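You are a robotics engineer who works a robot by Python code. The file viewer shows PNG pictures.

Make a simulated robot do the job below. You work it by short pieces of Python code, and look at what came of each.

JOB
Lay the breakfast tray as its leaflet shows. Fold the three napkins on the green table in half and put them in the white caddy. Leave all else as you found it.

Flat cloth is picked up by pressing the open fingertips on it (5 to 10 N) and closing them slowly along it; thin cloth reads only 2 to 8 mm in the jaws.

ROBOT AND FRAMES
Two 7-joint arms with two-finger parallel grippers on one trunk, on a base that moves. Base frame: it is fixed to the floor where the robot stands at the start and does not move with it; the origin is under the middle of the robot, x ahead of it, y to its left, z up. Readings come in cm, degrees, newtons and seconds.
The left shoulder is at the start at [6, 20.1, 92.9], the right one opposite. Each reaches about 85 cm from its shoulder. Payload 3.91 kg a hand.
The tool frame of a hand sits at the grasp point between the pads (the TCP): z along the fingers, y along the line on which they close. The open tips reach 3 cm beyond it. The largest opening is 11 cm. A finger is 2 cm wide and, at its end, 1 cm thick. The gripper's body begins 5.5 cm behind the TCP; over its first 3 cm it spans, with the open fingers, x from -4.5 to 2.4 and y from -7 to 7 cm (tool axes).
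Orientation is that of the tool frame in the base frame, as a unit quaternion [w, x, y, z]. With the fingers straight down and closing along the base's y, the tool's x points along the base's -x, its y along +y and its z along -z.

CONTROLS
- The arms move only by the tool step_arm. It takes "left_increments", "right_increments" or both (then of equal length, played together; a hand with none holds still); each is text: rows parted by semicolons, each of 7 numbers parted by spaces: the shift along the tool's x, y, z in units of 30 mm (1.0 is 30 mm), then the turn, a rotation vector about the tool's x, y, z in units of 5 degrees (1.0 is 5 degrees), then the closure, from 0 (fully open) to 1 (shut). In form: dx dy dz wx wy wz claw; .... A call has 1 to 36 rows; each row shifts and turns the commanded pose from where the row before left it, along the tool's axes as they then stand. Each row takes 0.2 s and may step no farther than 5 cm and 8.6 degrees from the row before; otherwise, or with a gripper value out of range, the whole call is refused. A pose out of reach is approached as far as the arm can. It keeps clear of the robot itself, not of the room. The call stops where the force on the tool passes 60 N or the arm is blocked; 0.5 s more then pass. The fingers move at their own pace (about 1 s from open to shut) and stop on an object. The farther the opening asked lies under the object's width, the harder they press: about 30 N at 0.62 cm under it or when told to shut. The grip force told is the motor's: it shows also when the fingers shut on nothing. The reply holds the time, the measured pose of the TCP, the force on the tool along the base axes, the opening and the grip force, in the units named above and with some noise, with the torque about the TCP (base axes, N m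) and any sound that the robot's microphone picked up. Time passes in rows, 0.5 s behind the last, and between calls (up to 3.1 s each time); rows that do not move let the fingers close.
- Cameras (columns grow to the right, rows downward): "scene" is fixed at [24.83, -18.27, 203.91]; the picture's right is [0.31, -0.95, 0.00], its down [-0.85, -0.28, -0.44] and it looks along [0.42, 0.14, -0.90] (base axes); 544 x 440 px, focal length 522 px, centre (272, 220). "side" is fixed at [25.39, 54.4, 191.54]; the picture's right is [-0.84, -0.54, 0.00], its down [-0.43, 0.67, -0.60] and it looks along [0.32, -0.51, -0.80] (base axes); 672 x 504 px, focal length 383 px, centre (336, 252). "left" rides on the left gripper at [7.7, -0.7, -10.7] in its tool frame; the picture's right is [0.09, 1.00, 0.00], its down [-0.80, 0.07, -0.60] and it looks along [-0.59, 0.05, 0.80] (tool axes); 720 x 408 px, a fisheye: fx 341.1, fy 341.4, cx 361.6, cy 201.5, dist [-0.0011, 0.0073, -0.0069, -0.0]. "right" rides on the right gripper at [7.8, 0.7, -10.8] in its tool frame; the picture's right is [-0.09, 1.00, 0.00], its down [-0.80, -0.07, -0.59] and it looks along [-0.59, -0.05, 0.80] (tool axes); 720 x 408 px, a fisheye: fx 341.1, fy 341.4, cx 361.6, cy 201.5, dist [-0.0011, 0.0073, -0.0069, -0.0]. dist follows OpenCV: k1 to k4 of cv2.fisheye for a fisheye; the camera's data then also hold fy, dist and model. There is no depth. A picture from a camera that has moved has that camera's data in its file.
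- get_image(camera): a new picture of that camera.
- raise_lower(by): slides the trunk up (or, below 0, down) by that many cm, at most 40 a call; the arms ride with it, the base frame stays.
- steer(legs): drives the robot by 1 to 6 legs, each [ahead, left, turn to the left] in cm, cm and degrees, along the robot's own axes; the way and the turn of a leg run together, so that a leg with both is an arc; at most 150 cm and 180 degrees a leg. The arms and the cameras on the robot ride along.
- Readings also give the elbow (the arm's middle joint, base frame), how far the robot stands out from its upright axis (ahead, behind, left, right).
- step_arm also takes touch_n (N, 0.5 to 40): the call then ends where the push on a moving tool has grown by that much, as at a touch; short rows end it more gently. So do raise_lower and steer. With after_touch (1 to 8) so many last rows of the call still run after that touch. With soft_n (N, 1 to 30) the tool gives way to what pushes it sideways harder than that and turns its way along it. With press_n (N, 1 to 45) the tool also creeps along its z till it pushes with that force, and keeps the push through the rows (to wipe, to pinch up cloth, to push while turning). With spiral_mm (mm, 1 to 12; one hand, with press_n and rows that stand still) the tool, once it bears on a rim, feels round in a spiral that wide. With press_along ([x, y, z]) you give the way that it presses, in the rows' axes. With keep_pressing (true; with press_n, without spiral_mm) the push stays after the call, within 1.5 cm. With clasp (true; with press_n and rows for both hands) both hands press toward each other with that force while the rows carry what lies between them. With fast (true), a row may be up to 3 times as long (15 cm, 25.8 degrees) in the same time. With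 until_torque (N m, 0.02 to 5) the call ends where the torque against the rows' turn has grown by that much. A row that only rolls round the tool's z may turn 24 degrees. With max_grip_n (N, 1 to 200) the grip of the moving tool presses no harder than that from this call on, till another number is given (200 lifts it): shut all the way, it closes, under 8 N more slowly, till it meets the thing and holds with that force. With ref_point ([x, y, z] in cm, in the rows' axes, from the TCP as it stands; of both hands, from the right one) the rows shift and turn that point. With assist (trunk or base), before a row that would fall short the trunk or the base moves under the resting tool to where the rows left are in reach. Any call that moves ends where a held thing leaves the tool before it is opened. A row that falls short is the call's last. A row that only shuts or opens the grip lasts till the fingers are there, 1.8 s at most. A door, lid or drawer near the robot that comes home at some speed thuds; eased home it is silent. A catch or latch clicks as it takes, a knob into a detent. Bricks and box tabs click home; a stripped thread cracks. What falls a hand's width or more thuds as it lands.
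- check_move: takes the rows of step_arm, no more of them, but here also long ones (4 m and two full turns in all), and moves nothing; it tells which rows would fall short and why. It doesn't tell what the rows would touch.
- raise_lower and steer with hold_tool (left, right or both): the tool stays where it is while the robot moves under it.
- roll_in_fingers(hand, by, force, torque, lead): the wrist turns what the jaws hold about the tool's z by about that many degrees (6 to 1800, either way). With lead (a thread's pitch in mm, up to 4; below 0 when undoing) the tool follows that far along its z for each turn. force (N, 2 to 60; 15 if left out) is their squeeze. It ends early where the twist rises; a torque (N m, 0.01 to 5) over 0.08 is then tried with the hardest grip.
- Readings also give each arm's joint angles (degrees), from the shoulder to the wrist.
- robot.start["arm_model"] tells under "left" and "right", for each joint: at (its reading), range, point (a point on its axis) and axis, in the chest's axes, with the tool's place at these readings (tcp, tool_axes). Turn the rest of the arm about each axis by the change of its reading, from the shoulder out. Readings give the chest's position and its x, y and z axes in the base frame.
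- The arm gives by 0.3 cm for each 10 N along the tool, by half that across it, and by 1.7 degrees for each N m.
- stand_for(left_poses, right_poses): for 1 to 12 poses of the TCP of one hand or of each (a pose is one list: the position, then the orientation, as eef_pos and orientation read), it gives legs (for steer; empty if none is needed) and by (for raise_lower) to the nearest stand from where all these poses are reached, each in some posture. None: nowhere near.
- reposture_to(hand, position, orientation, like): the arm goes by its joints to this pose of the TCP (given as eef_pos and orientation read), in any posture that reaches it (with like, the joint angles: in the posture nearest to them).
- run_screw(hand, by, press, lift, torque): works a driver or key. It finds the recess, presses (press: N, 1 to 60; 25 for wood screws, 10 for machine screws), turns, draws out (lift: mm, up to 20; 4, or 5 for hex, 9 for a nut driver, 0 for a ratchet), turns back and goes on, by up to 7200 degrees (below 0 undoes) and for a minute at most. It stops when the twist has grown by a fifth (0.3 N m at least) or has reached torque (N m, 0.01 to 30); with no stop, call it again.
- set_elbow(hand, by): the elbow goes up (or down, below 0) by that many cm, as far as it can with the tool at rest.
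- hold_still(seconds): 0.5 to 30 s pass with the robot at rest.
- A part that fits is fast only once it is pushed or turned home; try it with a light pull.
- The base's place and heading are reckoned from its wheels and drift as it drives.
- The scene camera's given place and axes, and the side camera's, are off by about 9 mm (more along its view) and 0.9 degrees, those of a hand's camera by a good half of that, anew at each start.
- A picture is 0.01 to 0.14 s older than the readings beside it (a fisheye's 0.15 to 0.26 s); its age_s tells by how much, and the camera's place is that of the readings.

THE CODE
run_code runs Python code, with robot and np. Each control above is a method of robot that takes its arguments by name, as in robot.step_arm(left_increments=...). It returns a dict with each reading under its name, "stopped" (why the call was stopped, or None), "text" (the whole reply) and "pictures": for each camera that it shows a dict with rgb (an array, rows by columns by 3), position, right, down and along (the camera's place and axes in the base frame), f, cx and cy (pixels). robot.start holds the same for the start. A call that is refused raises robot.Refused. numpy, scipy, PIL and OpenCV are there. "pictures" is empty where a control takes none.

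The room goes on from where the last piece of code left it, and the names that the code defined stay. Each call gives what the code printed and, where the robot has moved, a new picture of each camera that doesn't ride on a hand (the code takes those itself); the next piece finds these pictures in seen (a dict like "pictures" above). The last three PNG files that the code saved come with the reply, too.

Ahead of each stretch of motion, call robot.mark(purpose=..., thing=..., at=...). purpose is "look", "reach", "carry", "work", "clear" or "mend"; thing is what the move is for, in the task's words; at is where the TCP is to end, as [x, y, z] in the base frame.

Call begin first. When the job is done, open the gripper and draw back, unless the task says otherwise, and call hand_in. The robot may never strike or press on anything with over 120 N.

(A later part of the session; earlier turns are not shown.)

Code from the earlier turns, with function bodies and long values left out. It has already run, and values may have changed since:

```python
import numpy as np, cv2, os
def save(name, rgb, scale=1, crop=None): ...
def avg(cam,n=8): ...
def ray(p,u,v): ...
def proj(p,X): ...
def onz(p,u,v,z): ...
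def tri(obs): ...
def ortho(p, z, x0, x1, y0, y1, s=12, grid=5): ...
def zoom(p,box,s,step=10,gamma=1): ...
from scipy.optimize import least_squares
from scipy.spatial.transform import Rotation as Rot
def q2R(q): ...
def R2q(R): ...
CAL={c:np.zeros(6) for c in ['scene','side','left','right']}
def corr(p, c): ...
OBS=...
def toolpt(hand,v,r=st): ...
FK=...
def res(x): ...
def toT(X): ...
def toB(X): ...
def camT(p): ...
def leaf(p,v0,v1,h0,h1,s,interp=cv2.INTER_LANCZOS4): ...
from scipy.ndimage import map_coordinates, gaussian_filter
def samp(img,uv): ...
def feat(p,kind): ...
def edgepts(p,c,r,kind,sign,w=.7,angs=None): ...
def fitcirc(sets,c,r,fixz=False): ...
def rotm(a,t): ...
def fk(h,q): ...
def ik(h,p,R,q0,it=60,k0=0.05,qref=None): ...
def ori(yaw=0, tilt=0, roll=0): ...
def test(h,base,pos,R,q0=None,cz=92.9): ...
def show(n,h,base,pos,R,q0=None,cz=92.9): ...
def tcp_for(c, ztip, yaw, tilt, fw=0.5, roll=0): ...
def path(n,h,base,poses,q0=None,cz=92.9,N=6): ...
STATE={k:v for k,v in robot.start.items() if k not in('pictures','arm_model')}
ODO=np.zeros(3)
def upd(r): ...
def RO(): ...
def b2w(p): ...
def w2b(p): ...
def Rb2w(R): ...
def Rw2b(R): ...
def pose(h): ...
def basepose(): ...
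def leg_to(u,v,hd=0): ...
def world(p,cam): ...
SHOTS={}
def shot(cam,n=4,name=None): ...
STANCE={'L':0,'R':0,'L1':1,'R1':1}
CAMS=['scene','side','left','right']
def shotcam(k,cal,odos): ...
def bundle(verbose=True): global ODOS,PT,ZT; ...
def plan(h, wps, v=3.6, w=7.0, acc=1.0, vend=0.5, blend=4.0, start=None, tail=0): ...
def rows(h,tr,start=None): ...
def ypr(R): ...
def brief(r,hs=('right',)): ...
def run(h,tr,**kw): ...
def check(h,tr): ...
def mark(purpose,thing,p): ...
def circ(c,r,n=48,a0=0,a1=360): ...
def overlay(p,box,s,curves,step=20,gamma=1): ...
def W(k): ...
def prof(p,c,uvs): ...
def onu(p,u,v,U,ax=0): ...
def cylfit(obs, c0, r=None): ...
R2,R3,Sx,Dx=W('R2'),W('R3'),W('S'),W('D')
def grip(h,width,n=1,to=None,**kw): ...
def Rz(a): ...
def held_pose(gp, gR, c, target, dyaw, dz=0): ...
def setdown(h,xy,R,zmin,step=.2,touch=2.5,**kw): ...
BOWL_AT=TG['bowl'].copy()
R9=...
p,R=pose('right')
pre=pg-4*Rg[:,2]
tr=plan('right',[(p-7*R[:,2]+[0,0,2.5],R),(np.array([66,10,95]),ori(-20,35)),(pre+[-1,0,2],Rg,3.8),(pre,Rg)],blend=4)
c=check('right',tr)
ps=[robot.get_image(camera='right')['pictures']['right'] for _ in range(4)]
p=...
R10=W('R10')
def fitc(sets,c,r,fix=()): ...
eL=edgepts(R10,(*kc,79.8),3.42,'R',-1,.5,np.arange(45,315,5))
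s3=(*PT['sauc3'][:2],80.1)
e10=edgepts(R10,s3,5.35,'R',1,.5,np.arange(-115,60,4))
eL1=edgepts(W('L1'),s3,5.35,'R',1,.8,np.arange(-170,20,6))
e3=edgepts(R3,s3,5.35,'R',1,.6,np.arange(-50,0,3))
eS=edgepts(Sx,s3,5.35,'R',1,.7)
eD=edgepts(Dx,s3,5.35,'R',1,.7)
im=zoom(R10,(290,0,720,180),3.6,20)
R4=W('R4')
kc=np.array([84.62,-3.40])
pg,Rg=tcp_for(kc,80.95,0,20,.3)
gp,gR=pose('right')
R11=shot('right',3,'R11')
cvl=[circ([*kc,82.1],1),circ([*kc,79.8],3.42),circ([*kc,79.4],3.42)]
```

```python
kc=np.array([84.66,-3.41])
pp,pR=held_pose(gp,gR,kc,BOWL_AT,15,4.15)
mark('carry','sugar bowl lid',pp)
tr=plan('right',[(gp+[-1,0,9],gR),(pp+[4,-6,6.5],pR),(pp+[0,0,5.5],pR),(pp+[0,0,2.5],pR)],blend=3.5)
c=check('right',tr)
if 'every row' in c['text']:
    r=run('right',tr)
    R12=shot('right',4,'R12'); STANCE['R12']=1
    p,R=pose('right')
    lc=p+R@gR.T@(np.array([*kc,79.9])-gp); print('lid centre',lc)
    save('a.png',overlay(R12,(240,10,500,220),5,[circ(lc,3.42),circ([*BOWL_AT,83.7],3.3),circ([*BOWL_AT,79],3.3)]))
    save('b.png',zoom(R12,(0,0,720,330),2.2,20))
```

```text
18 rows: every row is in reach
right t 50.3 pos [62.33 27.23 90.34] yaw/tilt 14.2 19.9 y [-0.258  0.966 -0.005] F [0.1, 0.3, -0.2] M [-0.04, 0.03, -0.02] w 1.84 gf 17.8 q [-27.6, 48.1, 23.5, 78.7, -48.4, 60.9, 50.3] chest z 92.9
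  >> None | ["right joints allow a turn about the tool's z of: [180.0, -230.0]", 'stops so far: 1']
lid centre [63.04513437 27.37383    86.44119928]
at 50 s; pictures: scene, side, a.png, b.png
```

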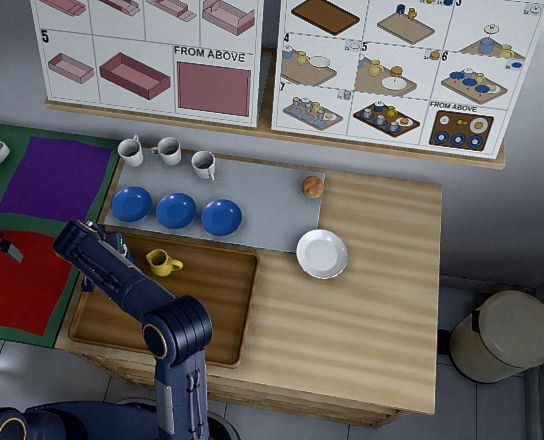

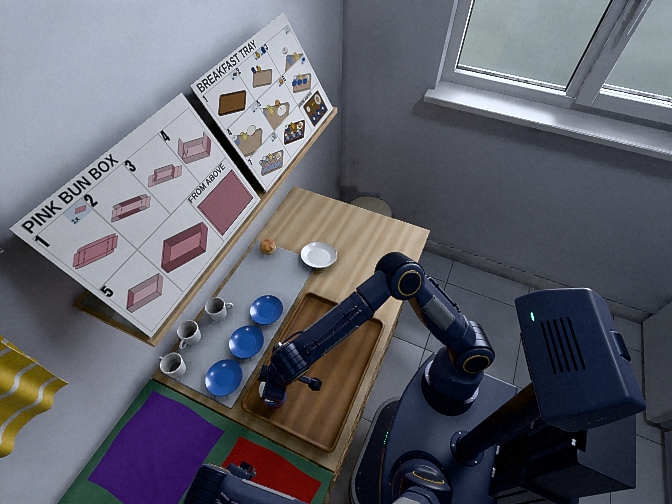

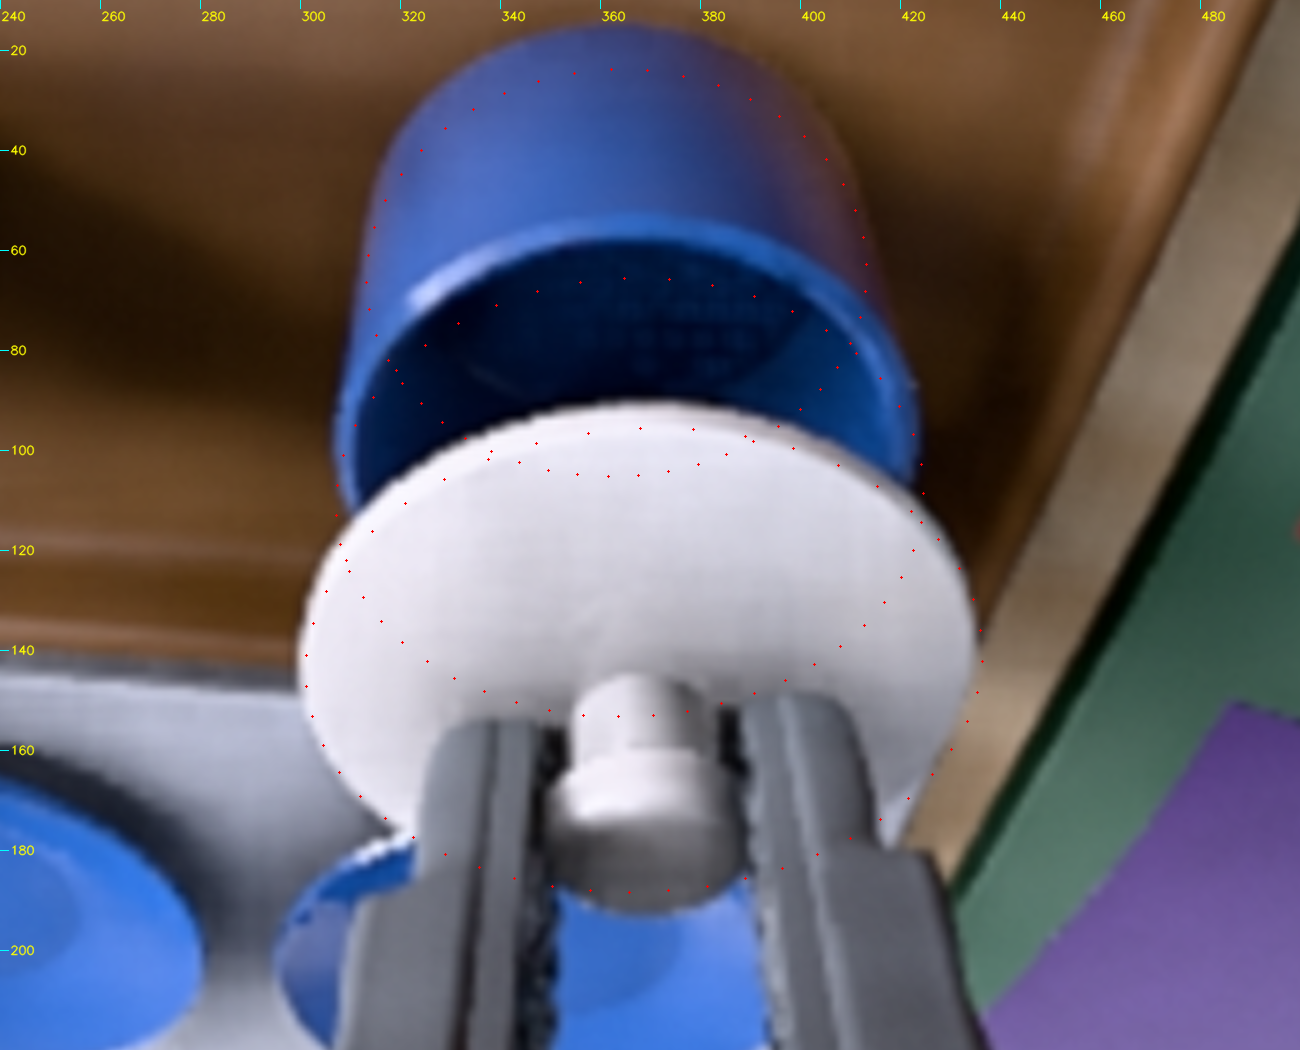

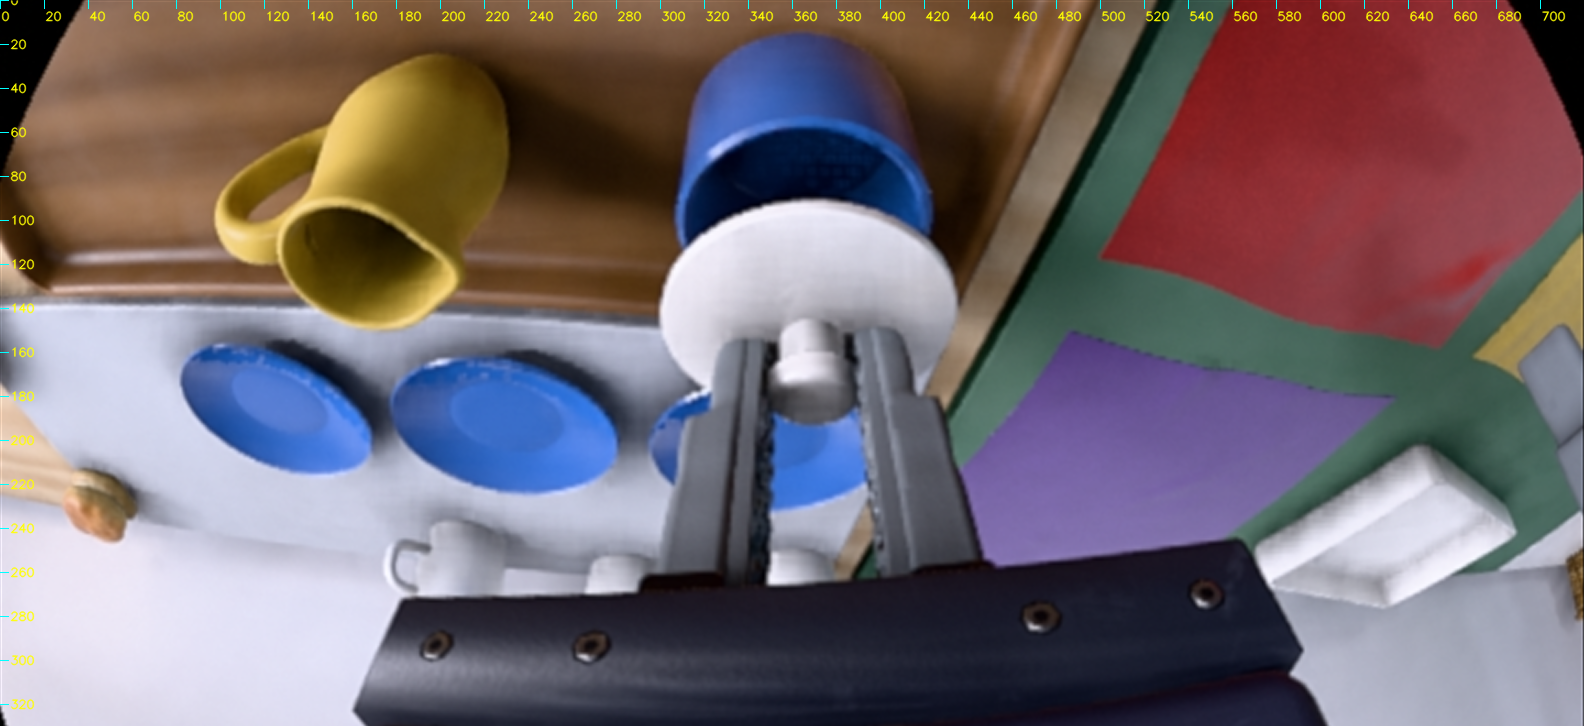

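```python
OBS['rBR'][1].update(R12=(500.3,117.7),R4=(540.3,98.3)); OBS['pFR'][1].update(R12=(487,150.3),R4=(522,117)); OBS['pFL'][1].update(R12=(634,180.3),R4=(683.5,128.5))
OBS['rBL'][1].update(R12=(654,158.5)); OBS['yBR'][1].update(R12=(670,162.5)); OBS['tblBR'][1].update(R10=(48.5,233.5),R6=(188,173.7))
for n in('knob','bowl','cup2','cup3'): OBS[n][1].pop('R2',None)
R9['cam']='right'
# vertical cylinders: silhouette points
CYL={'knobhead':([84.7,-3.5,1.0],{'R2':[(209,80),(244,78)],'R3':[(126.5,172),(172,170)],'R6':[(239.8,64),(284.5,61)],'R10':[(354.3,139),(389.7,137)]}),
'liddisc':([84.7,-3.5,3.42],{'R2':[(171.3,48),(287.5,45)],'R3':[(76,121),(228.7,122)],'R6':[(191,24),(337,18)],'R10':[(313.3,112),(426.3,109)],'R11':[(299.5,142),(435.3,138)]}),
'bowl0':([93.3,1.5,3.3],{'R2':[(320.3,72),(322.3,135),(413,72),(420,130)],'R3':[(295,132),(300.5,215),(430,122),(439.5,208)]}),
'bowl1':([63,27.3,3.3],{'R5':[(296,125),(300.3,218),(431.5,115),(442.5,208)],'R12':[(313.5,55),(306.8,98),(424,93)]}),
's3':([79,4.3,5.3],{'R4':[(98.7,187),(191,189)],'R12':[(82,171),(169.3,200)],'R10':[(408,35),(599,15)]}),
'cup3r':([92.6,11.7,3.08],{'R2':[(476,123),(575.5,110)],'R10':[(535,240),(605,213)]}),
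}
def tracecirc(k,c,r,kind,sign,angs,w=.5): return edgepts(W(k),c,r,kind,sign,w,angs)
CIRC={'s3':([79.03,4.24,80.05,5.3],{'R10':tracecirc('R10',(79.04,4.24,80.1),5.28,'R',1,np.arange(-110,10,8),.3),'R3':tracecirc('R3',(79.04,4.24,80.1),5.28,'R',1,np.arange(-50,0,6),.5),
   'R12':tracecirc('R12',(79.04,4.24,80.1),5.28,'R',1,np.arange(-110,70,12),.9),'R2':tracecirc('R2',(79.04,4.24,80.1),5.28,'R',1,np.arange(-60,10,10),.5)}),
 's2':([79.03,16.5,80.05,5.3],{'R10':tracecirc('R10',(79.04,16.5,80.1),5.28,'R',1,np.arange(-100,20,10),.6),'R12':tracecirc('R12',(79.04,16.5,80.1),5.28,'R',1,np.arange(-90,90,12),.9)})}
def bundle2(verbose=False):
    global ODOS,PT,ZT,PERT,CY,CI,FG
    names=list(OBS); ns=max(STANCE.values())
    used=sorted(set(k for n in names for k in OBS[n][1])|{'L','R','D'}|set(k for n in CYL for k in CYL[n][1])|set(k for n in CIRC for k in CIRC[n][1]))
    hs=[k for k in used if k[0] in 'LR']
    od0=np.zeros((ns,3)); od0[:len(ODOS)]=ODOS
    X0=[tri([(shotcam(k,CAL,od0),*uv) for k,uv in OBS[n][1].items()])[0] for n in names]
    i1=29+3*ns; i2=i1+6*len(hs); i3=i2+3*len(names); i4=i3+3*len(CYL)
    def res(x):
        cal={c:x[6*i:6*i+6] for i,c in enumerate(CAMS)}; od=x[29:i1].reshape(-1,3)
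        c0={k:shotcam(k,cal,od) for k in used}; cs=dict(c0)
        for j,k in enumerate(hs):
            d=x[i1+6*j:i1+6*j+6]; q=dict(c0[k]); Rr_=rotm(d[3:]/(np.linalg.norm(d[3:])+1e-12),np.radians(np.linalg.norm(d[3:]))); t=toT(SHOTS[k]['tool'][0])
            q['position']=t+d[:3]+Rr_@(q['position']-t)
            for a in('right','down','along'): q[a]=Rr_@q[a]
            cs[k]=q
        zt,zg,a,b,c=x[24:29]; r=[]
        for i in range(4): r+=list(x[6*i:6*i+6]/(np.array([.5,.5,.9,.55,.55,.55])*(1 if i<2 else .6)))
        r+=[(a-.95)/.1,(b-5.5)/.05,(c-3)/.05,(zg-zt)/.3]; r+=list(od.ravel()/.8)
        r+=list((x[i1:i2].reshape(-1,6)/[.07,.07,.07,.2,.2,.2]).ravel())
        for j,n in enumerate(names):
            X=x[i2+3*j:i2+3*j+3]; t,o=OBS[n]
            for k,uv in o.items(): r+=list((proj(cs[k],X)-uv)/(0.5 if k[0] in 'SD' else .7))
            if t: r.append((X[2]-{'t':zt,'g':zg,'c':zg+.15}[t])/.08)
        for j,n in enumerate(CYL):
            X=x[i3+3*j:i3+3*j+3]
            for k,l in CYL[n][1].items():
                l=np.array(l); d=ray(cs[k],l[:,0],l[:,1])[:,:2]; d/=np.linalg.norm(d,axis=1,keepdims=True); e=X[:2]-cs[k]['position'][:2]
                r+=list((abs(d[:,0]*e[1]-d[:,1]*e[0])-X[2])/.04)
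        cy=lambda n:x[i3+3*list(CYL).index(n):][:3]
        r+=list((cy('knobhead')[:2]-cy('liddisc')[:2])/.02)+[(cy('bowl0')[2]-cy('bowl1')[2])/.01]
        for n,m in(('knobhead','knob'),('bowl0','bowl'),('cup3r','cup3')): r+=list((cy(n)[:2]-x[i2+3*names.index(m):][:2])/.1)
        for j,n in enumerate(CIRC):
            X=x[i4+4*j:i4+4*j+4]
            for k,l in CIRC[n][1].items(): r+=list((np.linalg.norm(onz(cs[k],l[:,0],l[:,1],X[2])[:,:2]-X[:2],axis=1)-X[3])/.12)
        r+=list((x[i4:i4+4][[0,1,3]]-cy('s3'))/.03)+list((x[i4+2:i4+4]-x[i4+6:i4+8])/.01)
        for k,h,s,uv in FK: r+=list((proj(c0[k],toT(toolpt(h,(a*s[0],b*s[1],c))))-uv)/1.0)
        r+=list((proj(cs['R'],toT(toolpt('left',(0,-6.2,3))))-(670.5,234.5))/2.5)
        r+=list((proj(cs['D'],toT(toolpt('right',(0,6.2,3))))-(418,335.3))/1)
        return np.array(r)
    x0=np.concatenate([np.concatenate([CAL[c] for c in CAMS]),[77.7,77.7,.95,5.5,3],od0.ravel(),np.zeros(6*len(hs))]+X0+[CYL[n][0] for n in CYL]+[CIRC[n][0] for n in CIRC])
    sol=least_squares(res,x0,loss='soft_l1',f_scale=1.5,max_nfev=15); x=sol.x
    sd=np.sqrt(np.diag(np.linalg.inv(sol.jac.T@sol.jac)))
    for i,c in enumerate(CAMS): CAL[c]=x[6*i:6*i+6].copy()
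    ODOS=x[29:i1].reshape(-1,3); ZT=x[24]; FG=x[26:29]; PT={n:x[i2+3*j:i2+3*j+3] for j,n in enumerate(names)}
    PERT={k:x[i1+6*j:i1+6*j+6] for j,k in enumerate(hs)}; CY={n:x[i3+3*j:i3+3*j+3] for j,n in enumerate(CYL)}; CI={n:x[i4+4*j:i4+4*j+4] for j,n in enumerate(CIRC)}
    print('cost',round(sol.cost,1),'dof',len(sol.fun)-len(x),'max',np.sort(abs(sol.fun))[-5:].round(1)); print(x[:24].reshape(4,6).round(2),x[24:29].round(2),sd[18:25].round(2),'odo',ODOS.round(2))
    for k in PERT: print(k,PERT[k].round(2))
    for n in CY: print(n,CY[n].round(2))
    for n in CI: print(n,CI[n].round(2))
    for n in PT: print(n,PT[n].round(2),end='; ')
import time; t0=time.time(); bundle2(); ODO[:]=ODOS[-1]; print(time.time()-t0)
```

```text
cost 107.7 dof 197 max [ 2.7  3.   4.4  4.7 25.4]
[[-1.36 -0.09  0.92 -0.32 -0.59  0.45]
 [-0.18 -0.18 -0.54 -0.17 -0.09 -0.31]
 [ 0.39  0.18 -1.31  0.1  -0.06 -0.15]
 [-0.42 -0.4  -1.02 -0.04 -0.09  0.36]] [77.77 77.49  0.93  5.53  2.97] [0.05 0.06 0.09 0.16 0.12 0.11 0.19] odo [[ 0.07 -0.2   0.2 ]]
L [-0.01 -0.01 -0.01 -0.15  0.03  0.06]
L1 [-0.01 -0.   -0.01  0.01  0.06 -0.03]
R [ 0.01 -0.01  0.02 -0.16  0.08 -0.05]
R1 [ 0.03 -0.02 -0.04 -0.09  0.03  0.01]
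R10 [ 0.03 -0.09  0.01 -0.05 -0.06 -0.18]
R11 [ 0.01 -0.01 -0.   -0.   -0.01 -0.  ]
R12 [ 0.04  0.01  0.33  0.1  -0.14  0.11]
R2 [-0.02  0.03 -0.13  0.01 -0.   -0.02]
R3 [-0.03 -0.01  0.01 -0.    0.02  0.06]
R4 [ 0.02  0.08  0.02  0.14 -0.04  0.2 ]
R5 [-0.03 -0.   -0.    0.04  0.01 -0.  ]
R6 [-0.04  0.01 -0.01  0.06  0.06  0.01]
knobhead [84.65 -3.42  1.  ]
liddisc [84.66 -3.42  3.41]
bowl0 [93.17  1.61  3.29]
bowl1 [62.88 27.34  3.29]
s3 [79.33  4.27  5.27]
cup3r [92.63 11.74  3.1 ]
s3 [79.31  4.26 79.97  5.24]
s2 [79.25 16.59 79.98  5.24]
tblFR [ 39.34 -52.96  77.75]; tblBR [ 99.38 -53.14  77.81]; matFL [72.81 35.15 78.3 ]; matBR [ 97.75 -20.95  78.23]; gFR [39.52 37.77 77.47]; rFR [41.54 40.91 77.65]; rBR [66.92 40.2  77.65]; pFR [71.22 40.92 77.62]; pBR [96.67 40.13 77.68]; pBL [97.04 65.18 77.64]; knob [84.62 -3.49 81.79]; sauc1 [79.08 28.86 78.97]; sauc2 [79.09 16.51 79.19]; sauc3 [79.13  4.28 78.97]; platerim [ 73.05 -23.1   79.72]; cup1 [93.5  32.52 84.41]; cup2 [95.56 21.91 84.55]; cup3 [92.64 11.7  84.61]; bowl [93.2   1.62 83.74]; pFL [71.71 65.94 77.62]; yBR [66.91 69.55 77.65]; rBL [67.09 65.4  77.63]; 17.809212684631348
at 50 s; pictures: none, as the robot has not moved
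```

```python
def cmp(a,b,box):
    A=cv2.cvtColor(a['rgb'],cv2.COLOR_RGB2GRAY)[box[1]:box[3],box[0]:box[2]].astype(np.float32); B=cv2.cvtColor(b['rgb'],cv2.COLOR_RGB2GRAY)[box[1]:box[3],box[0]:box[2]].astype(np.float32)
    return np.round(cv2.phaseCorrelate(A,B)[0],2)
n1=shot('right',3); print(n1['age_s'],n1['position'],W('R12')['position'],cmp(W('R12'),n1,(90,10,290,240)))
r=upd(robot.hold_still(seconds=0.5)); brief(r)
n2=shot('right',4,'R13'); STANCE['R13']=1; print(n2['age_s'],n2['position'],cmp(W('R12'),n2,(90,10,290,240)),cmp(W('R12'),n2,(300,10,430,90)))
p,R=pose('right'); lc=p+R@gR.T@(np.array([*kc,79.9])-gp); print(lc)
save('a.png',overlay(n2,(240,10,500,220),5,[circ(lc,3.42),circ([*BOWL_AT,83.7],3.3),circ([*BOWL_AT,79],3.3)]))
```

```text
0.216 [50.60206305 24.51782355 98.0932298 ] [50.60206305 24.51782355 98.0932298 ] [ 0.   -0.01]
right t 50.8 pos [62.32 27.23 90.41] yaw/tilt 14.2 19.9 y [-0.259  0.966 -0.005] F [0.1, 0.3, -0.2] M [-0.04, 0.02, -0.02] w 1.84 gf 17.7 q [-27.6, 48.1, 23.6, 78.7, -48.4, 61.0, 50.2] chest z 92.9
  >> None | ['left_mean force: [0.03, -0.32, 0.02]', 'right_mean force: [0.1, 0.23, -0.23]', 'stops so far: 1']
0.228 [50.61712253 24.48560804 98.17315967] [-3.6   5.84] [ 0.28 -0.96]
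[63.03691225 27.38098604 86.51119928]
at 51 s; pictures: scene, side, a.png
```

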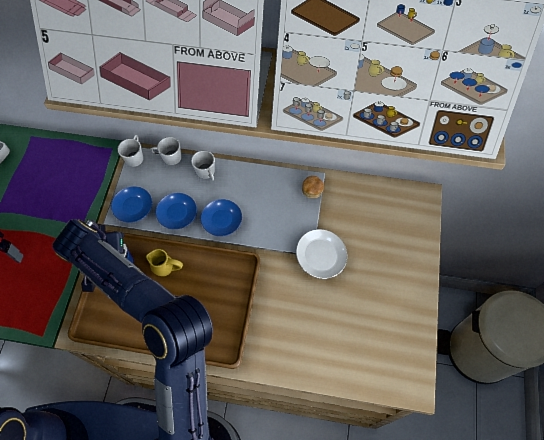

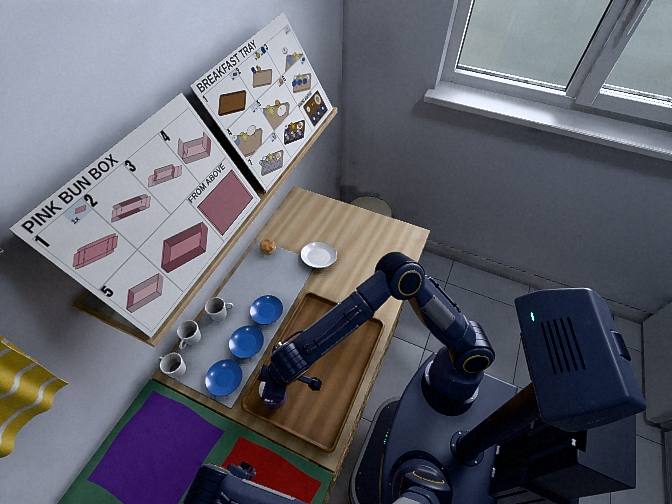

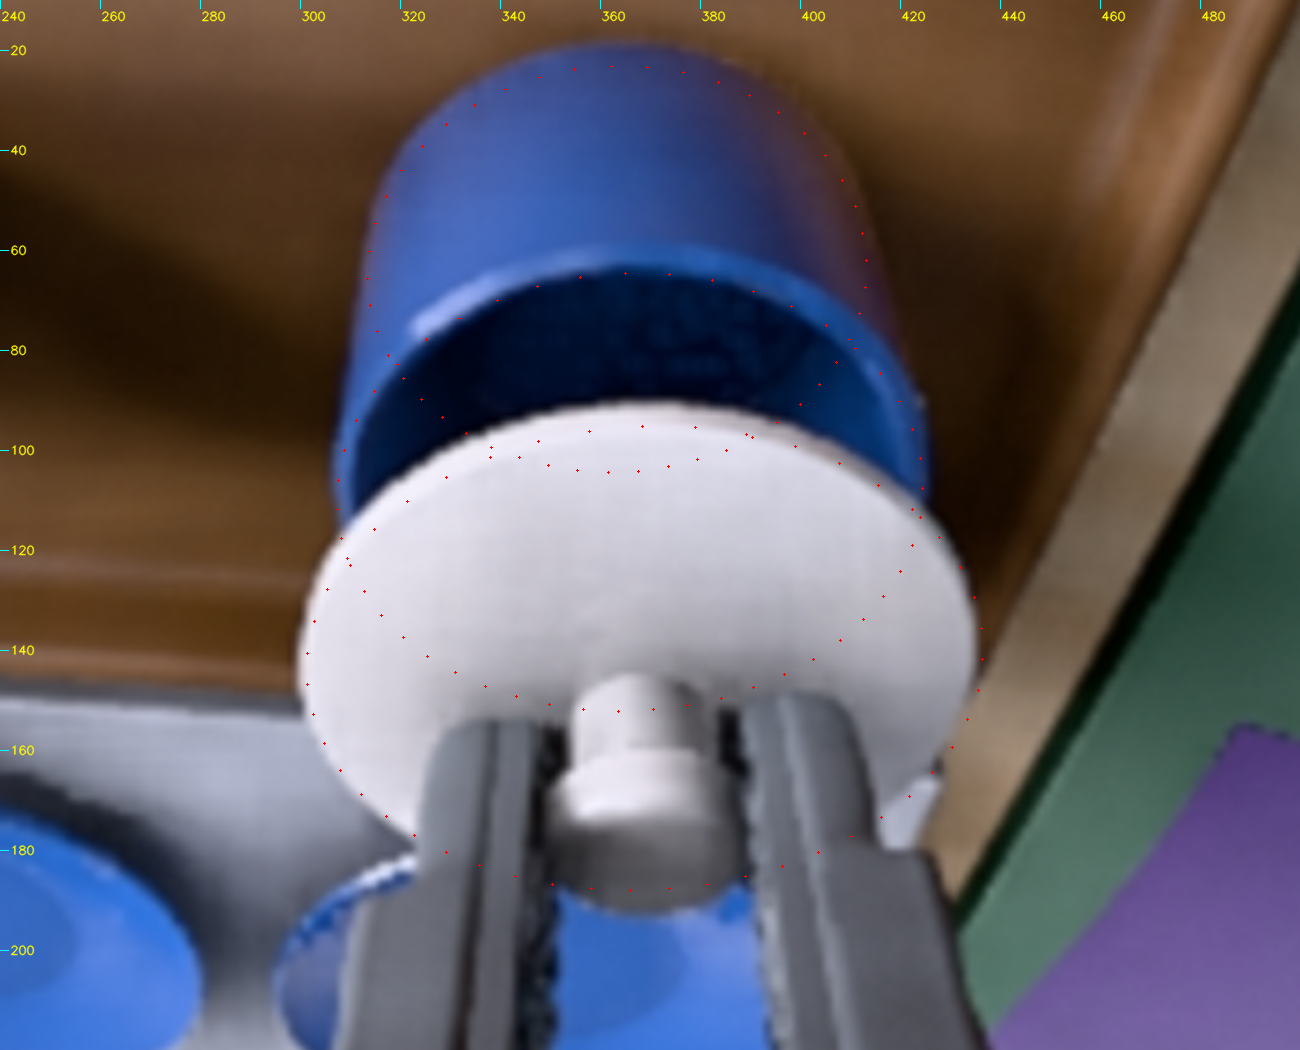

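```python
def track(a,b,pts):
    A=cv2.cvtColor(SHOTS[a]['rgb'],cv2.COLOR_RGB2GRAY); B=cv2.cvtColor(SHOTS[b]['rgb'],cv2.COLOR_RGB2GRAY)
    q,s,e=cv2.calcOpticalFlowPyrLK(A,B,np.array(pts,np.float32).reshape(-1,1,2),None,winSize=(17,17),maxLevel=1)
    return q.reshape(-1,2)
for n in ['rBR','pFR','pFL','rBL','yBR']:
    a=OBS[n][1].pop('R12'); b=track('R12','R13',[a])[0]; OBS[n][1]['R13']=tuple(b.tolist()); print(n,a,b)
CYL['bowl1'][1].pop('R12'); CYL['bowl1'][1]['R13']=[(312.8,60),(306.3,105),(425.7,100)]
CYL['s3'][1].pop('R12')
CIRC['s3'][1].pop('R12'); CIRC['s2'][1].pop('R12')
CIRC['s3'][1]['R13']=tracecirc('R13',(79.1,4.27,80.0),5.28,'R',1,np.arange(-110,70,12),.5); CIRC['s2'][1]['R13']=tracecirc('R13',(79.1,16.55,80.0),5.28,'R',1,np.arange(-90,90,12),.5)
import inspect
LAG={'R2','R4','R6','R10','R3','R7'}
_lag=lambda hs:np.array([[.25,.25,.25,.2,.2,.2] if k in LAG else [.07,.07,.07,.2,.2,.2] for k in hs])
import types
def bundle2(verbose=False):
    global ODOS,PT,ZT,PERT,CY,CI,FG
    names=list(OBS); ns=max(STANCE.values())
    used=sorted(set(k for n in names for k in OBS[n][1])|{'L','R','D'}|set(k for n in CYL for k in CYL[n][1])|set(k for n in CIRC for k in CIRC[n][1]))
    hs=[k for k in used if k[0] in 'LR']; pr=_lag(hs)
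    od0=np.zeros((ns,3)); od0[:len(ODOS)]=ODOS
    X0=[tri([(shotcam(k,CAL,od0),*uv) for k,uv in OBS[n][1].items()])[0] for n in names]
    i1=29+3*ns; i2=i1+6*len(hs); i3=i2+3*len(names); i4=i3+3*len(CYL)
    def res(x):
        cal={c:x[6*i:6*i+6] for i,c in enumerate(CAMS)}; od=x[29:i1].reshape(-1,3)
        c0={k:shotcam(k,cal,od) for k in used}; cs=dict(c0)
        for j,k in enumerate(hs):
            d=x[i1+6*j:i1+6*j+6]; q=dict(c0[k]); Rr_=rotm(d[3:]/(np.linalg.norm(d[3:])+1e-12),np.radians(np.linalg.norm(d[3:]))); t=toT(SHOTS[k]['tool'][0])
            q['position']=t+d[:3]+Rr_@(q['position']-t)
            for a in('right','down','along'): q[a]=Rr_@q[a]
            cs[k]=q
        zt,zg,a,b,c=x[24:29]; r=[]
        for i in range(4): r+=list(x[6*i:6*i+6]/(np.array([.5,.5,.9,.55,.55,.55])*(1 if i<2 else .6)))
        r+=[(a-.95)/.1,(b-5.5)/.05,(c-3)/.05,(zg-zt)/.3]; r+=list(od.ravel()/.8)
        r+=list((x[i1:i2].reshape(-1,6)/pr).ravel())
        for j,n in enumerate(names):
            X=x[i2+3*j:i2+3*j+3]; t,o=OBS[n]
            for k,uv in o.items(): r+=list((proj(cs[k],X)-uv)/(0.5 if k[0] in 'SD' else .7))
            if t: r.append((X[2]-{'t':zt,'g':zg,'c':zg+.15}[t])/.08)
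        for j,n in enumerate(CYL):
            X=x[i3+3*j:i3+3*j+3]
            for k,l in CYL[n][1].items():
                l=np.array(l); d=ray(cs[k],l[:,0],l[:,1])[:,:2]; d/=np.linalg.norm(d,axis=1,keepdims=True); e=X[:2]-cs[k]['position'][:2]
                r+=list((abs(d[:,0]*e[1]-d[:,1]*e[0])-X[2])/.04)
        cy=lambda n:x[i3+3*list(CYL).index(n):][:3]
        r+=list((cy('knobhead')[:2]-cy('liddisc')[:2])/.02)+[(cy('bowl0')[2]-cy('bowl1')[2])/.01]
        for n,m in(('knobhead','knob'),('bowl0','bowl'),('cup3r','cup3')): r+=list((cy(n)[:2]-x[i2+3*names.index(m):][:2])/.1)
        for j,n in enumerate(CIRC):
            X=x[i4+4*j:i4+4*j+4]
            for k,l in CIRC[n][1].items(): r+=list((np.linalg.norm(onz(cs[k],l[:,0],l[:,1],X[2])[:,:2]-X[:2],axis=1)-X[3])/.12)
        r+=list((x[i4:i4+4][[0,1,3]]-cy('s3'))/.03)+list((x[i4+2:i4+4]-x[i4+6:i4+8])/.01)
        for k,h,s,uv in FK: r+=list((proj(c0[k],toT(toolpt(h,(a*s[0],b*s[1],c))))-uv)/1.0)
        r+=list((proj(cs['R'],toT(toolpt('left',(0,-6.2,3))))-(670.5,234.5))/2.5)
        r+=list((proj(cs['D'],toT(toolpt('right',(0,6.2,3))))-(418,335.3))/1)
        return np.array(r)
    x0=np.concatenate([np.concatenate([CAL[c] for c in CAMS]),[77.7,77.7,.95,5.5,3],od0.ravel(),np.zeros(6*len(hs))]+X0+[CYL[n][0] for n in CYL]+[CIRC[n][0] for n in CIRC])
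    sol=least_squares(res,x0,loss='soft_l1',f_scale=1.5,max_nfev=15); x=sol.x
    sd=np.sqrt(np.diag(np.linalg.inv(sol.jac.T@sol.jac)))
    for i,c in enumerate(CAMS): CAL[c]=x[6*i:6*i+6].copy()
    ODOS=x[29:i1].reshape(-1,3); ZT=x[24]; FG=x[26:29]; PT={n:x[i2+3*j:i2+3*j+3] for j,n in enumerate(names)}
    PERT={k:x[i1+6*j:i1+6*j+6] for j,k in enumerate(hs)}; CY={n:x[i3+3*j:i3+3*j+3] for j,n in enumerate(CYL)}; CI={n:x[i4+4*j:i4+4*j+4] for j,n in enumerate(CIRC)}
    print('cost',round(sol.cost,1),'dof',len(sol.fun)-len(x),'max',np.sort(abs(sol.fun))[-5:].round(1)); print(x[:24].reshape(4,6).round(2),x[24:29].round(2),sd[18:25].round(2),'odo',ODOS.round(2))
    for k in PERT: print(k,PERT[k].round(2))
    for n in CY: print(n,CY[n].round(2))
    for n in CI: print(n,CI[n].round(2))
    for n in PT: print(n,PT[n].round(2),end='; ')
bundle2(); ODO[:]=ODOS[-1]
R13=W('R13'); R5=W('R5'); R11=W('R11')
print('\nrim z from R5',prof(R5,CY['bowl1'],[(300.5,222),(442.8,211.5)]))
ei=edgepts(R13,(62.9,27.3,83.6),3.02,'B',1,.4,np.arange(115,275,6))
for z in (83.5,83.6,83.7): print(z,fitc([(R13,ei)],(62.9,27.3,z),3.02,(2,)))
el=np.array([(299.5,142),(435.3,138),(368,95),(334,103),(403,103),(316,173)])
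for z in (79.8,79.9,80.0): print('lid',z,fitc([(R11,el)],(84.6,-3.4,z),3.42,(2,)))
```

```text
rBR (500.3, 117.7) [500.5777  122.20935]
pFR (487, 150.3) [487.3778  154.37646]
pFL (634, 180.3) [630.1133 183.9404]
rBL (654, 158.5) [656.3662 161.4344]
yBR (670, 162.5) [672.5717  165.65872]
cost 105.1 dof 200 max [ 2.5  3.   4.7  7.  26.4]
[[-1.25 -0.06  1.02 -0.3  -0.65  0.5 ]
 [-0.13 -0.29 -0.46 -0.23 -0.12 -0.25]
 [ 0.37  0.13 -1.28 -0.06 -0.02 -0.1 ]
 [-0.42 -0.41 -0.91 -0.01 -0.06  0.39]] [77.69 77.56  0.93  5.51  2.99] [0.05 0.06 0.12 0.17 0.13 0.11 0.21] odo [[ 0.05 -0.13  0.17]]
L [-0.01 -0.01  0.   -0.08  0.03  0.08]
L1 [ 0.01 -0.01  0.01 -0.   -0.03 -0.07]
R [ 0.01 -0.01  0.05 -0.09  0.02 -0.07]
R1 [ 0.04 -0.01 -0.02 -0.03 -0.06  0.04]
R10 [ 0.03 -0.13  0.09  0.02 -0.04 -0.18]
R11 [ 0.01 -0.03  0.   -0.01 -0.   -0.  ]
R13 [ 0.    0.04 -0.03  0.05  0.02  0.18]
R2 [-0.05  0.01 -0.14 -0.   -0.   -0.02]
R3 [-0.07 -0.01  0.04 -0.    0.01  0.06]
R4 [ 0.01  0.12  0.11  0.08 -0.02  0.02]
R5 [-0.04  0.01  0.    0.04  0.01  0.  ]
R6 [-0.11  0.08 -0.06  0.03  0.03  0.03]
knobhead [84.66 -3.42  1.  ]
liddisc [84.67 -3.42  3.4 ]
bowl0 [93.15  1.61  3.28]
bowl1 [62.89 27.4   3.28]
s3 [79.35  4.28  5.27]
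cup3r [92.65 11.7   3.09]
s3 [79.33  4.27 79.98  5.27]
s2 [79.33 16.65 79.99  5.27]
tblFR [ 39.36 -52.88  77.66]; tblBR [ 99.39 -53.09  77.73]; matFL [72.86 35.15 78.36]; matBR [ 97.75 -20.92  78.23]; gFR [39.58 37.78 77.53]; rFR [41.6  40.92 77.71]; rBR [67.   40.22 77.72]; pFR [71.28 40.93 77.69]; pBR [96.71 40.12 77.75]; pBL [97.11 65.16 77.72]; knob [84.63 -3.48 81.8 ]; sauc1 [79.12 28.87 79.02]; sauc2 [79.12 16.52 79.22]; sauc3 [79.16  4.3  78.99]; platerim [ 73.08 -23.07  79.67]; cup1 [93.53 32.51 84.47]; cup2 [95.59 21.9  84.59]; cup3 [92.67 11.68 84.64]; bowl [93.18  1.62 83.81]; pFL [71.88 65.97 77.66]; yBR [66.93 69.63 77.74]; rBL [67.08 65.46 77.73]; 
rim z from R5 [[83.67  3.26]
 [83.67  3.26]]
83.5 (array([63.008, 27.311, 83.5  ,  3.03 ]), np.float64(0.008))
83.6 (array([62.924, 27.292, 83.6  ,  3.009]), np.float64(0.008))
83.7 (array([62.839, 27.273, 83.7  ,  2.988]), np.float64(0.007))
lid 79.8 (array([84.725, -3.365, 79.8  ,  3.413]), np.float64(0.016))
lid 79.9 (array([84.616, -3.36 , 79.9  ,  3.384]), np.float64(0.016))
lid 80.0 (array([84.507, -3.356, 80.   ,  3.354]), np.float64(0.016))
at 51 s; pictures: none, as the robot has not moved
```

```python
kc=np.array([84.70,-3.37]); BOWL_AT=np.array([62.88,27.3])
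pp,pR=held_pose(gp,gR,kc,BOWL_AT,15,4.2)
r=setdown('right',pp,pR,pp[2]-.5,touch=2.2); print(pose('right')[0]-pp)
n=shot('right',3); p,R=pose('right'); lc=p+R@gR.T@(np.array([*kc,79.82])-gp); print(lc)
save('a.png',overlay(n,(240,10,500,220),5,[circ(lc,3.42),circ([*BOWL_AT,83.67],3.28),circ([*BOWL_AT,78.9],3.28)]))
```

```text
right t 54.4 pos [62.09 27.09 87.79] yaw/tilt 14.5 20.0 y [-0.257  0.967 -0.002] F [-0.3, 1.3, 0.3] M [-0.01, -0.01, 0.0] w 1.84 gf 17.5 q [-27.2, 49.1, 22.1, 81.7, -49.8, 57.0, 52.3] chest z 92.89
  >> stopped in row 15 (right hand): the force on the tool changed by as much as was asked; the commanded pose now lies on the row's line, as far along as the tool got | ["right joints allow a turn about the tool's z of: [190.0, -230.0]", 'stops so far: 1', "stopped in row 15 (right hand): the force on the tool changed by as much as was asked; the commanded pose now lies on the row's line, as far along as the tool got"]
[-0.04716835 -0.01287856 -0.21      ]
[62.83964204 27.2926864  83.81155551]
at 54 s; pictures: scene, side, a.png
```

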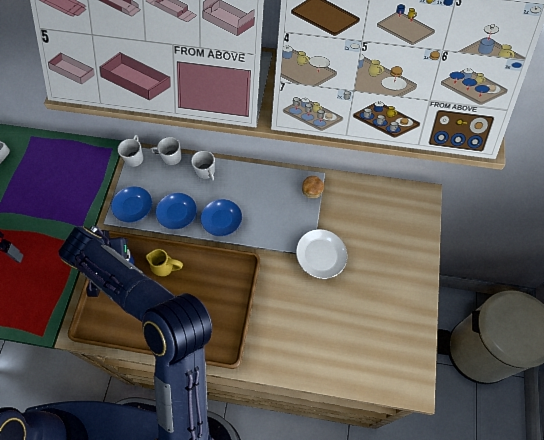

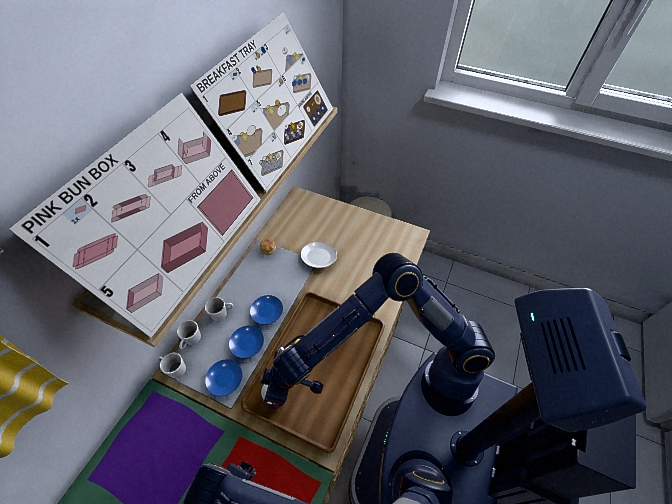

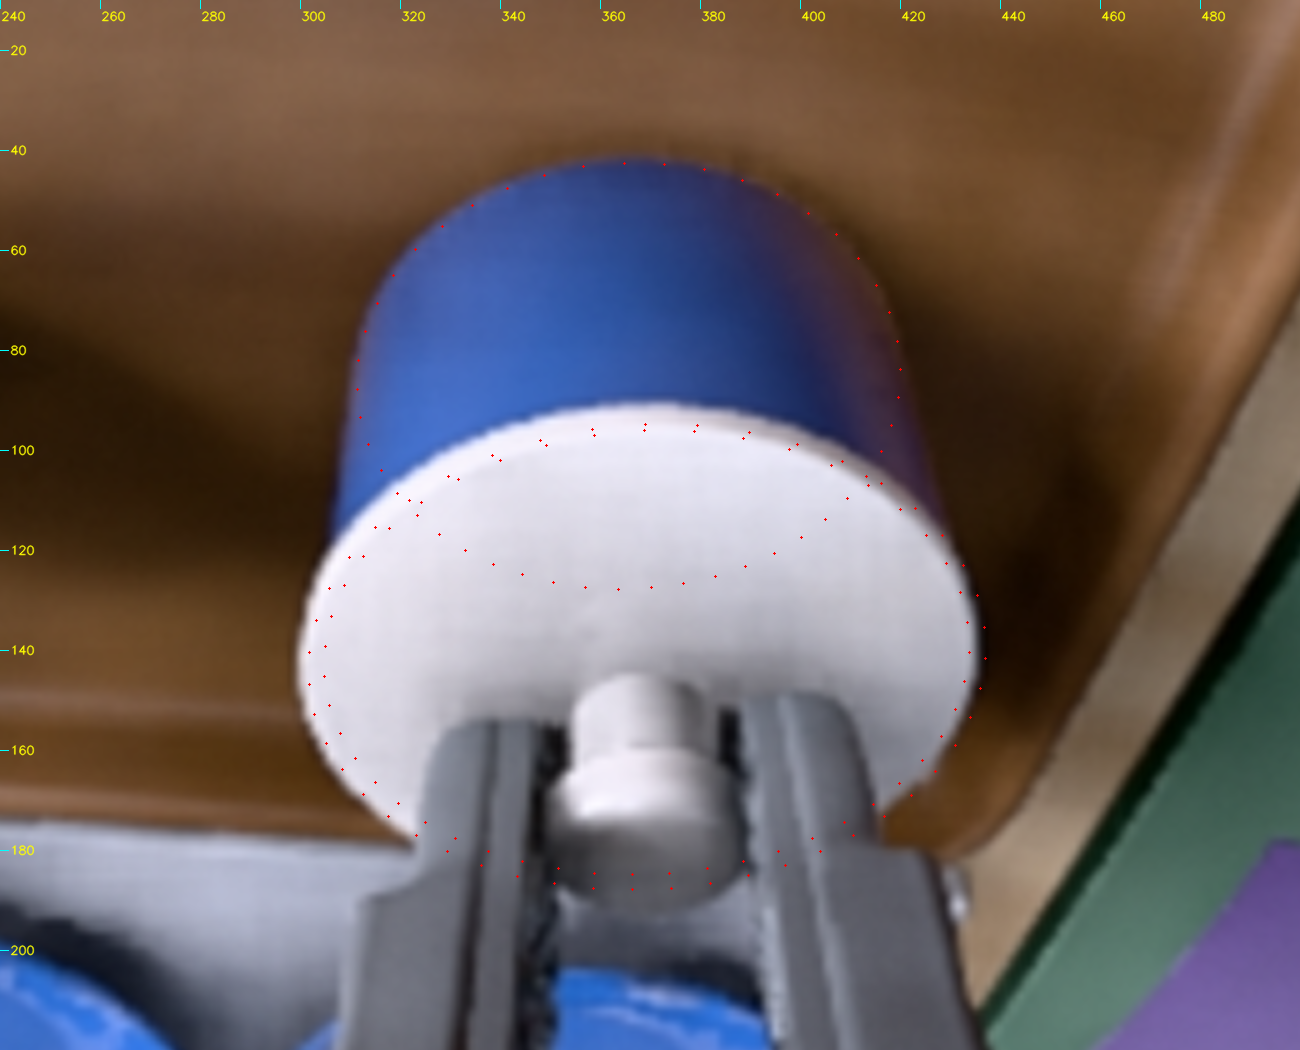

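```python
Sx,Dx=W('S'),W('D')
def pc(x,n=72,r=None,dz=0):
    Rr_=Rot.from_rotvec(np.radians([x[4],x[5],0])).as_matrix(); a=np.linspace(0,2*np.pi,n,endpoint=False); rr=x[3] if r is None else r
    return np.stack([rr*np.cos(a),rr*np.sin(a),np.full(n,dz)],-1)@Rr_.T+x[:3]
def radial_edges(p,cen,curve,kind,sign,wpx=3,keep=None):
    f=feat(p,kind); uv=proj(p,curve); t=np.roll(uv,-1,0)-np.roll(uv,1,0); nn=np.stack([t[:,1],-t[:,0]],-1); nn/=np.linalg.norm(nn,axis=1,keepdims=True)
    nn*=np.sign(((uv-uv.mean(0))*nn).sum(1))[:,None]; o=[]
    for i,(a,b) in enumerate(zip(uv,nn)):
        if keep is not None and not keep(a): continue
        s=np.linspace(-wpx,wpx,49); g=np.gradient(gaussian_filter(samp(f,a+s[:,None]*b),1.5))*sign; j=np.argmax(g)
        if 1<j<47: o.append(a+s[j]*b)
    return np.array(o)
def curve_res(p,curve,pts):
    uv=proj(p,curve); a=uv; b=np.roll(uv,-1,0); d=b-a; L2=(d**2).sum(1)
    t=np.clip(((pts[:,None]-a)*d).sum(-1)/L2,0,1); e=pts[:,None]-(a+t[...,None]*d); dist=np.linalg.norm(e,axis=-1); j=dist.argmin(1)
    e=e[np.arange(len(pts)),j]; return np.sign(e[:,0]*d[j,1]-e[:,1]*d[j,0])*dist.min(1)
man={'S':[(295.7,251),(300,238.5),(310,230.2),(319,228.6),(331,231.5),(341,240),(347,252),(346.2,265),(339.5,274),(324,278.8),(310,275),(300,265)],
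'D':[(300.1,254.5),(304,246),(317,241.2),(329,244),(336.8,254),(333,262),(318,267.6),(306,264)],
'L':[(36.8,257),(39.5,254),(48,258),(65,274),(82,295),(89,308),(86,310.5),(74,304.5),(57,289),(44,272)],
'R1':[(129.5,285),(136,279.3),(148,281.5),(159,287),(135,298),(150,313)],
'R10':[(100.7,75),(94,30),(80,5),(92,100),(68,112),(30,99),(10,83)],
'R2':[(49.5,125),(30,130.3),(5,129),(30,111),(5,103.5)]}
def rs(x): return np.concatenate([curve_res(W(k),pc(x,180),np.array(v))/(1 if k in 'SD' else 1.8) for k,v in man.items()])
s=least_squares(rs,[73,-23.1,80,6.6,5,0],loss='soft_l1',f_scale=.4); PL=s.x; print(PL.round(2),s.fun.round(1))
inn={'S':[(304.6,254),(310,243),(320,239),(333,246),(336.8,255),(332,266),(321,270.3),(309,265)],'D':[(306.7,256),(310,250),(318,247.8),(326,250.3),(330,256),(326,262)]}
s2=least_squares(lambda y:np.concatenate([curve_res(W(k),pc(PL,180,y[0],y[1]),np.array(v)) for k,v in inn.items()]),[4.1,-1.6]); print(s2.x,s2.fun.round(1))
cvp=[pc(PL),pc(PL,72,*s2.x)]
save('a.png',np.hstack([overlay(Sx,(285,215,360,290),10,cvp),overlay(Dx,(280,220,355,295),10,cvp)]))
save('b.png',np.hstack([overlay(W('L'),(25,235,125,335),6,cvp),overlay(W('R10'),(0,0,120,120),5,cvp),overlay(W('R2'),(0,60,60,160),6,cvp)]))
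save('c.png',overlay(R9,(160,170,280,220),12,cvp,10))
```

```text
[ 72.99 -23.03  80.04   6.7    9.57  -1.61] [ 0.1  0.4  0.   0.1  0.3  0.7 -0.  -0.8 -0.8 -0.2 -0.   0.4 -0.1  0.
 -0.3 -0.3  0.   1.   0.2 -0.2  0.6 -0.  -0.3 -0.1  0.1 -0.2  0.2  0.4
  0.6  0.9  0.4  0.3 -0.  -0.1  0.5  0.8 -1.4 -2.   0.1 -0.   0.5  0.
 -0.5 -0.1 -1.4 -2.   0.6  1.3]
[ 4.18215489 -0.96564492] [-0.1  0.8  0.1  0.2 -0.1  0.3 -0.3 -0.6 -0.3 -0.3 -0.2 -0.1 -0.2  0.6]
at 54 s; pictures: a.png, b.png, c.png
```

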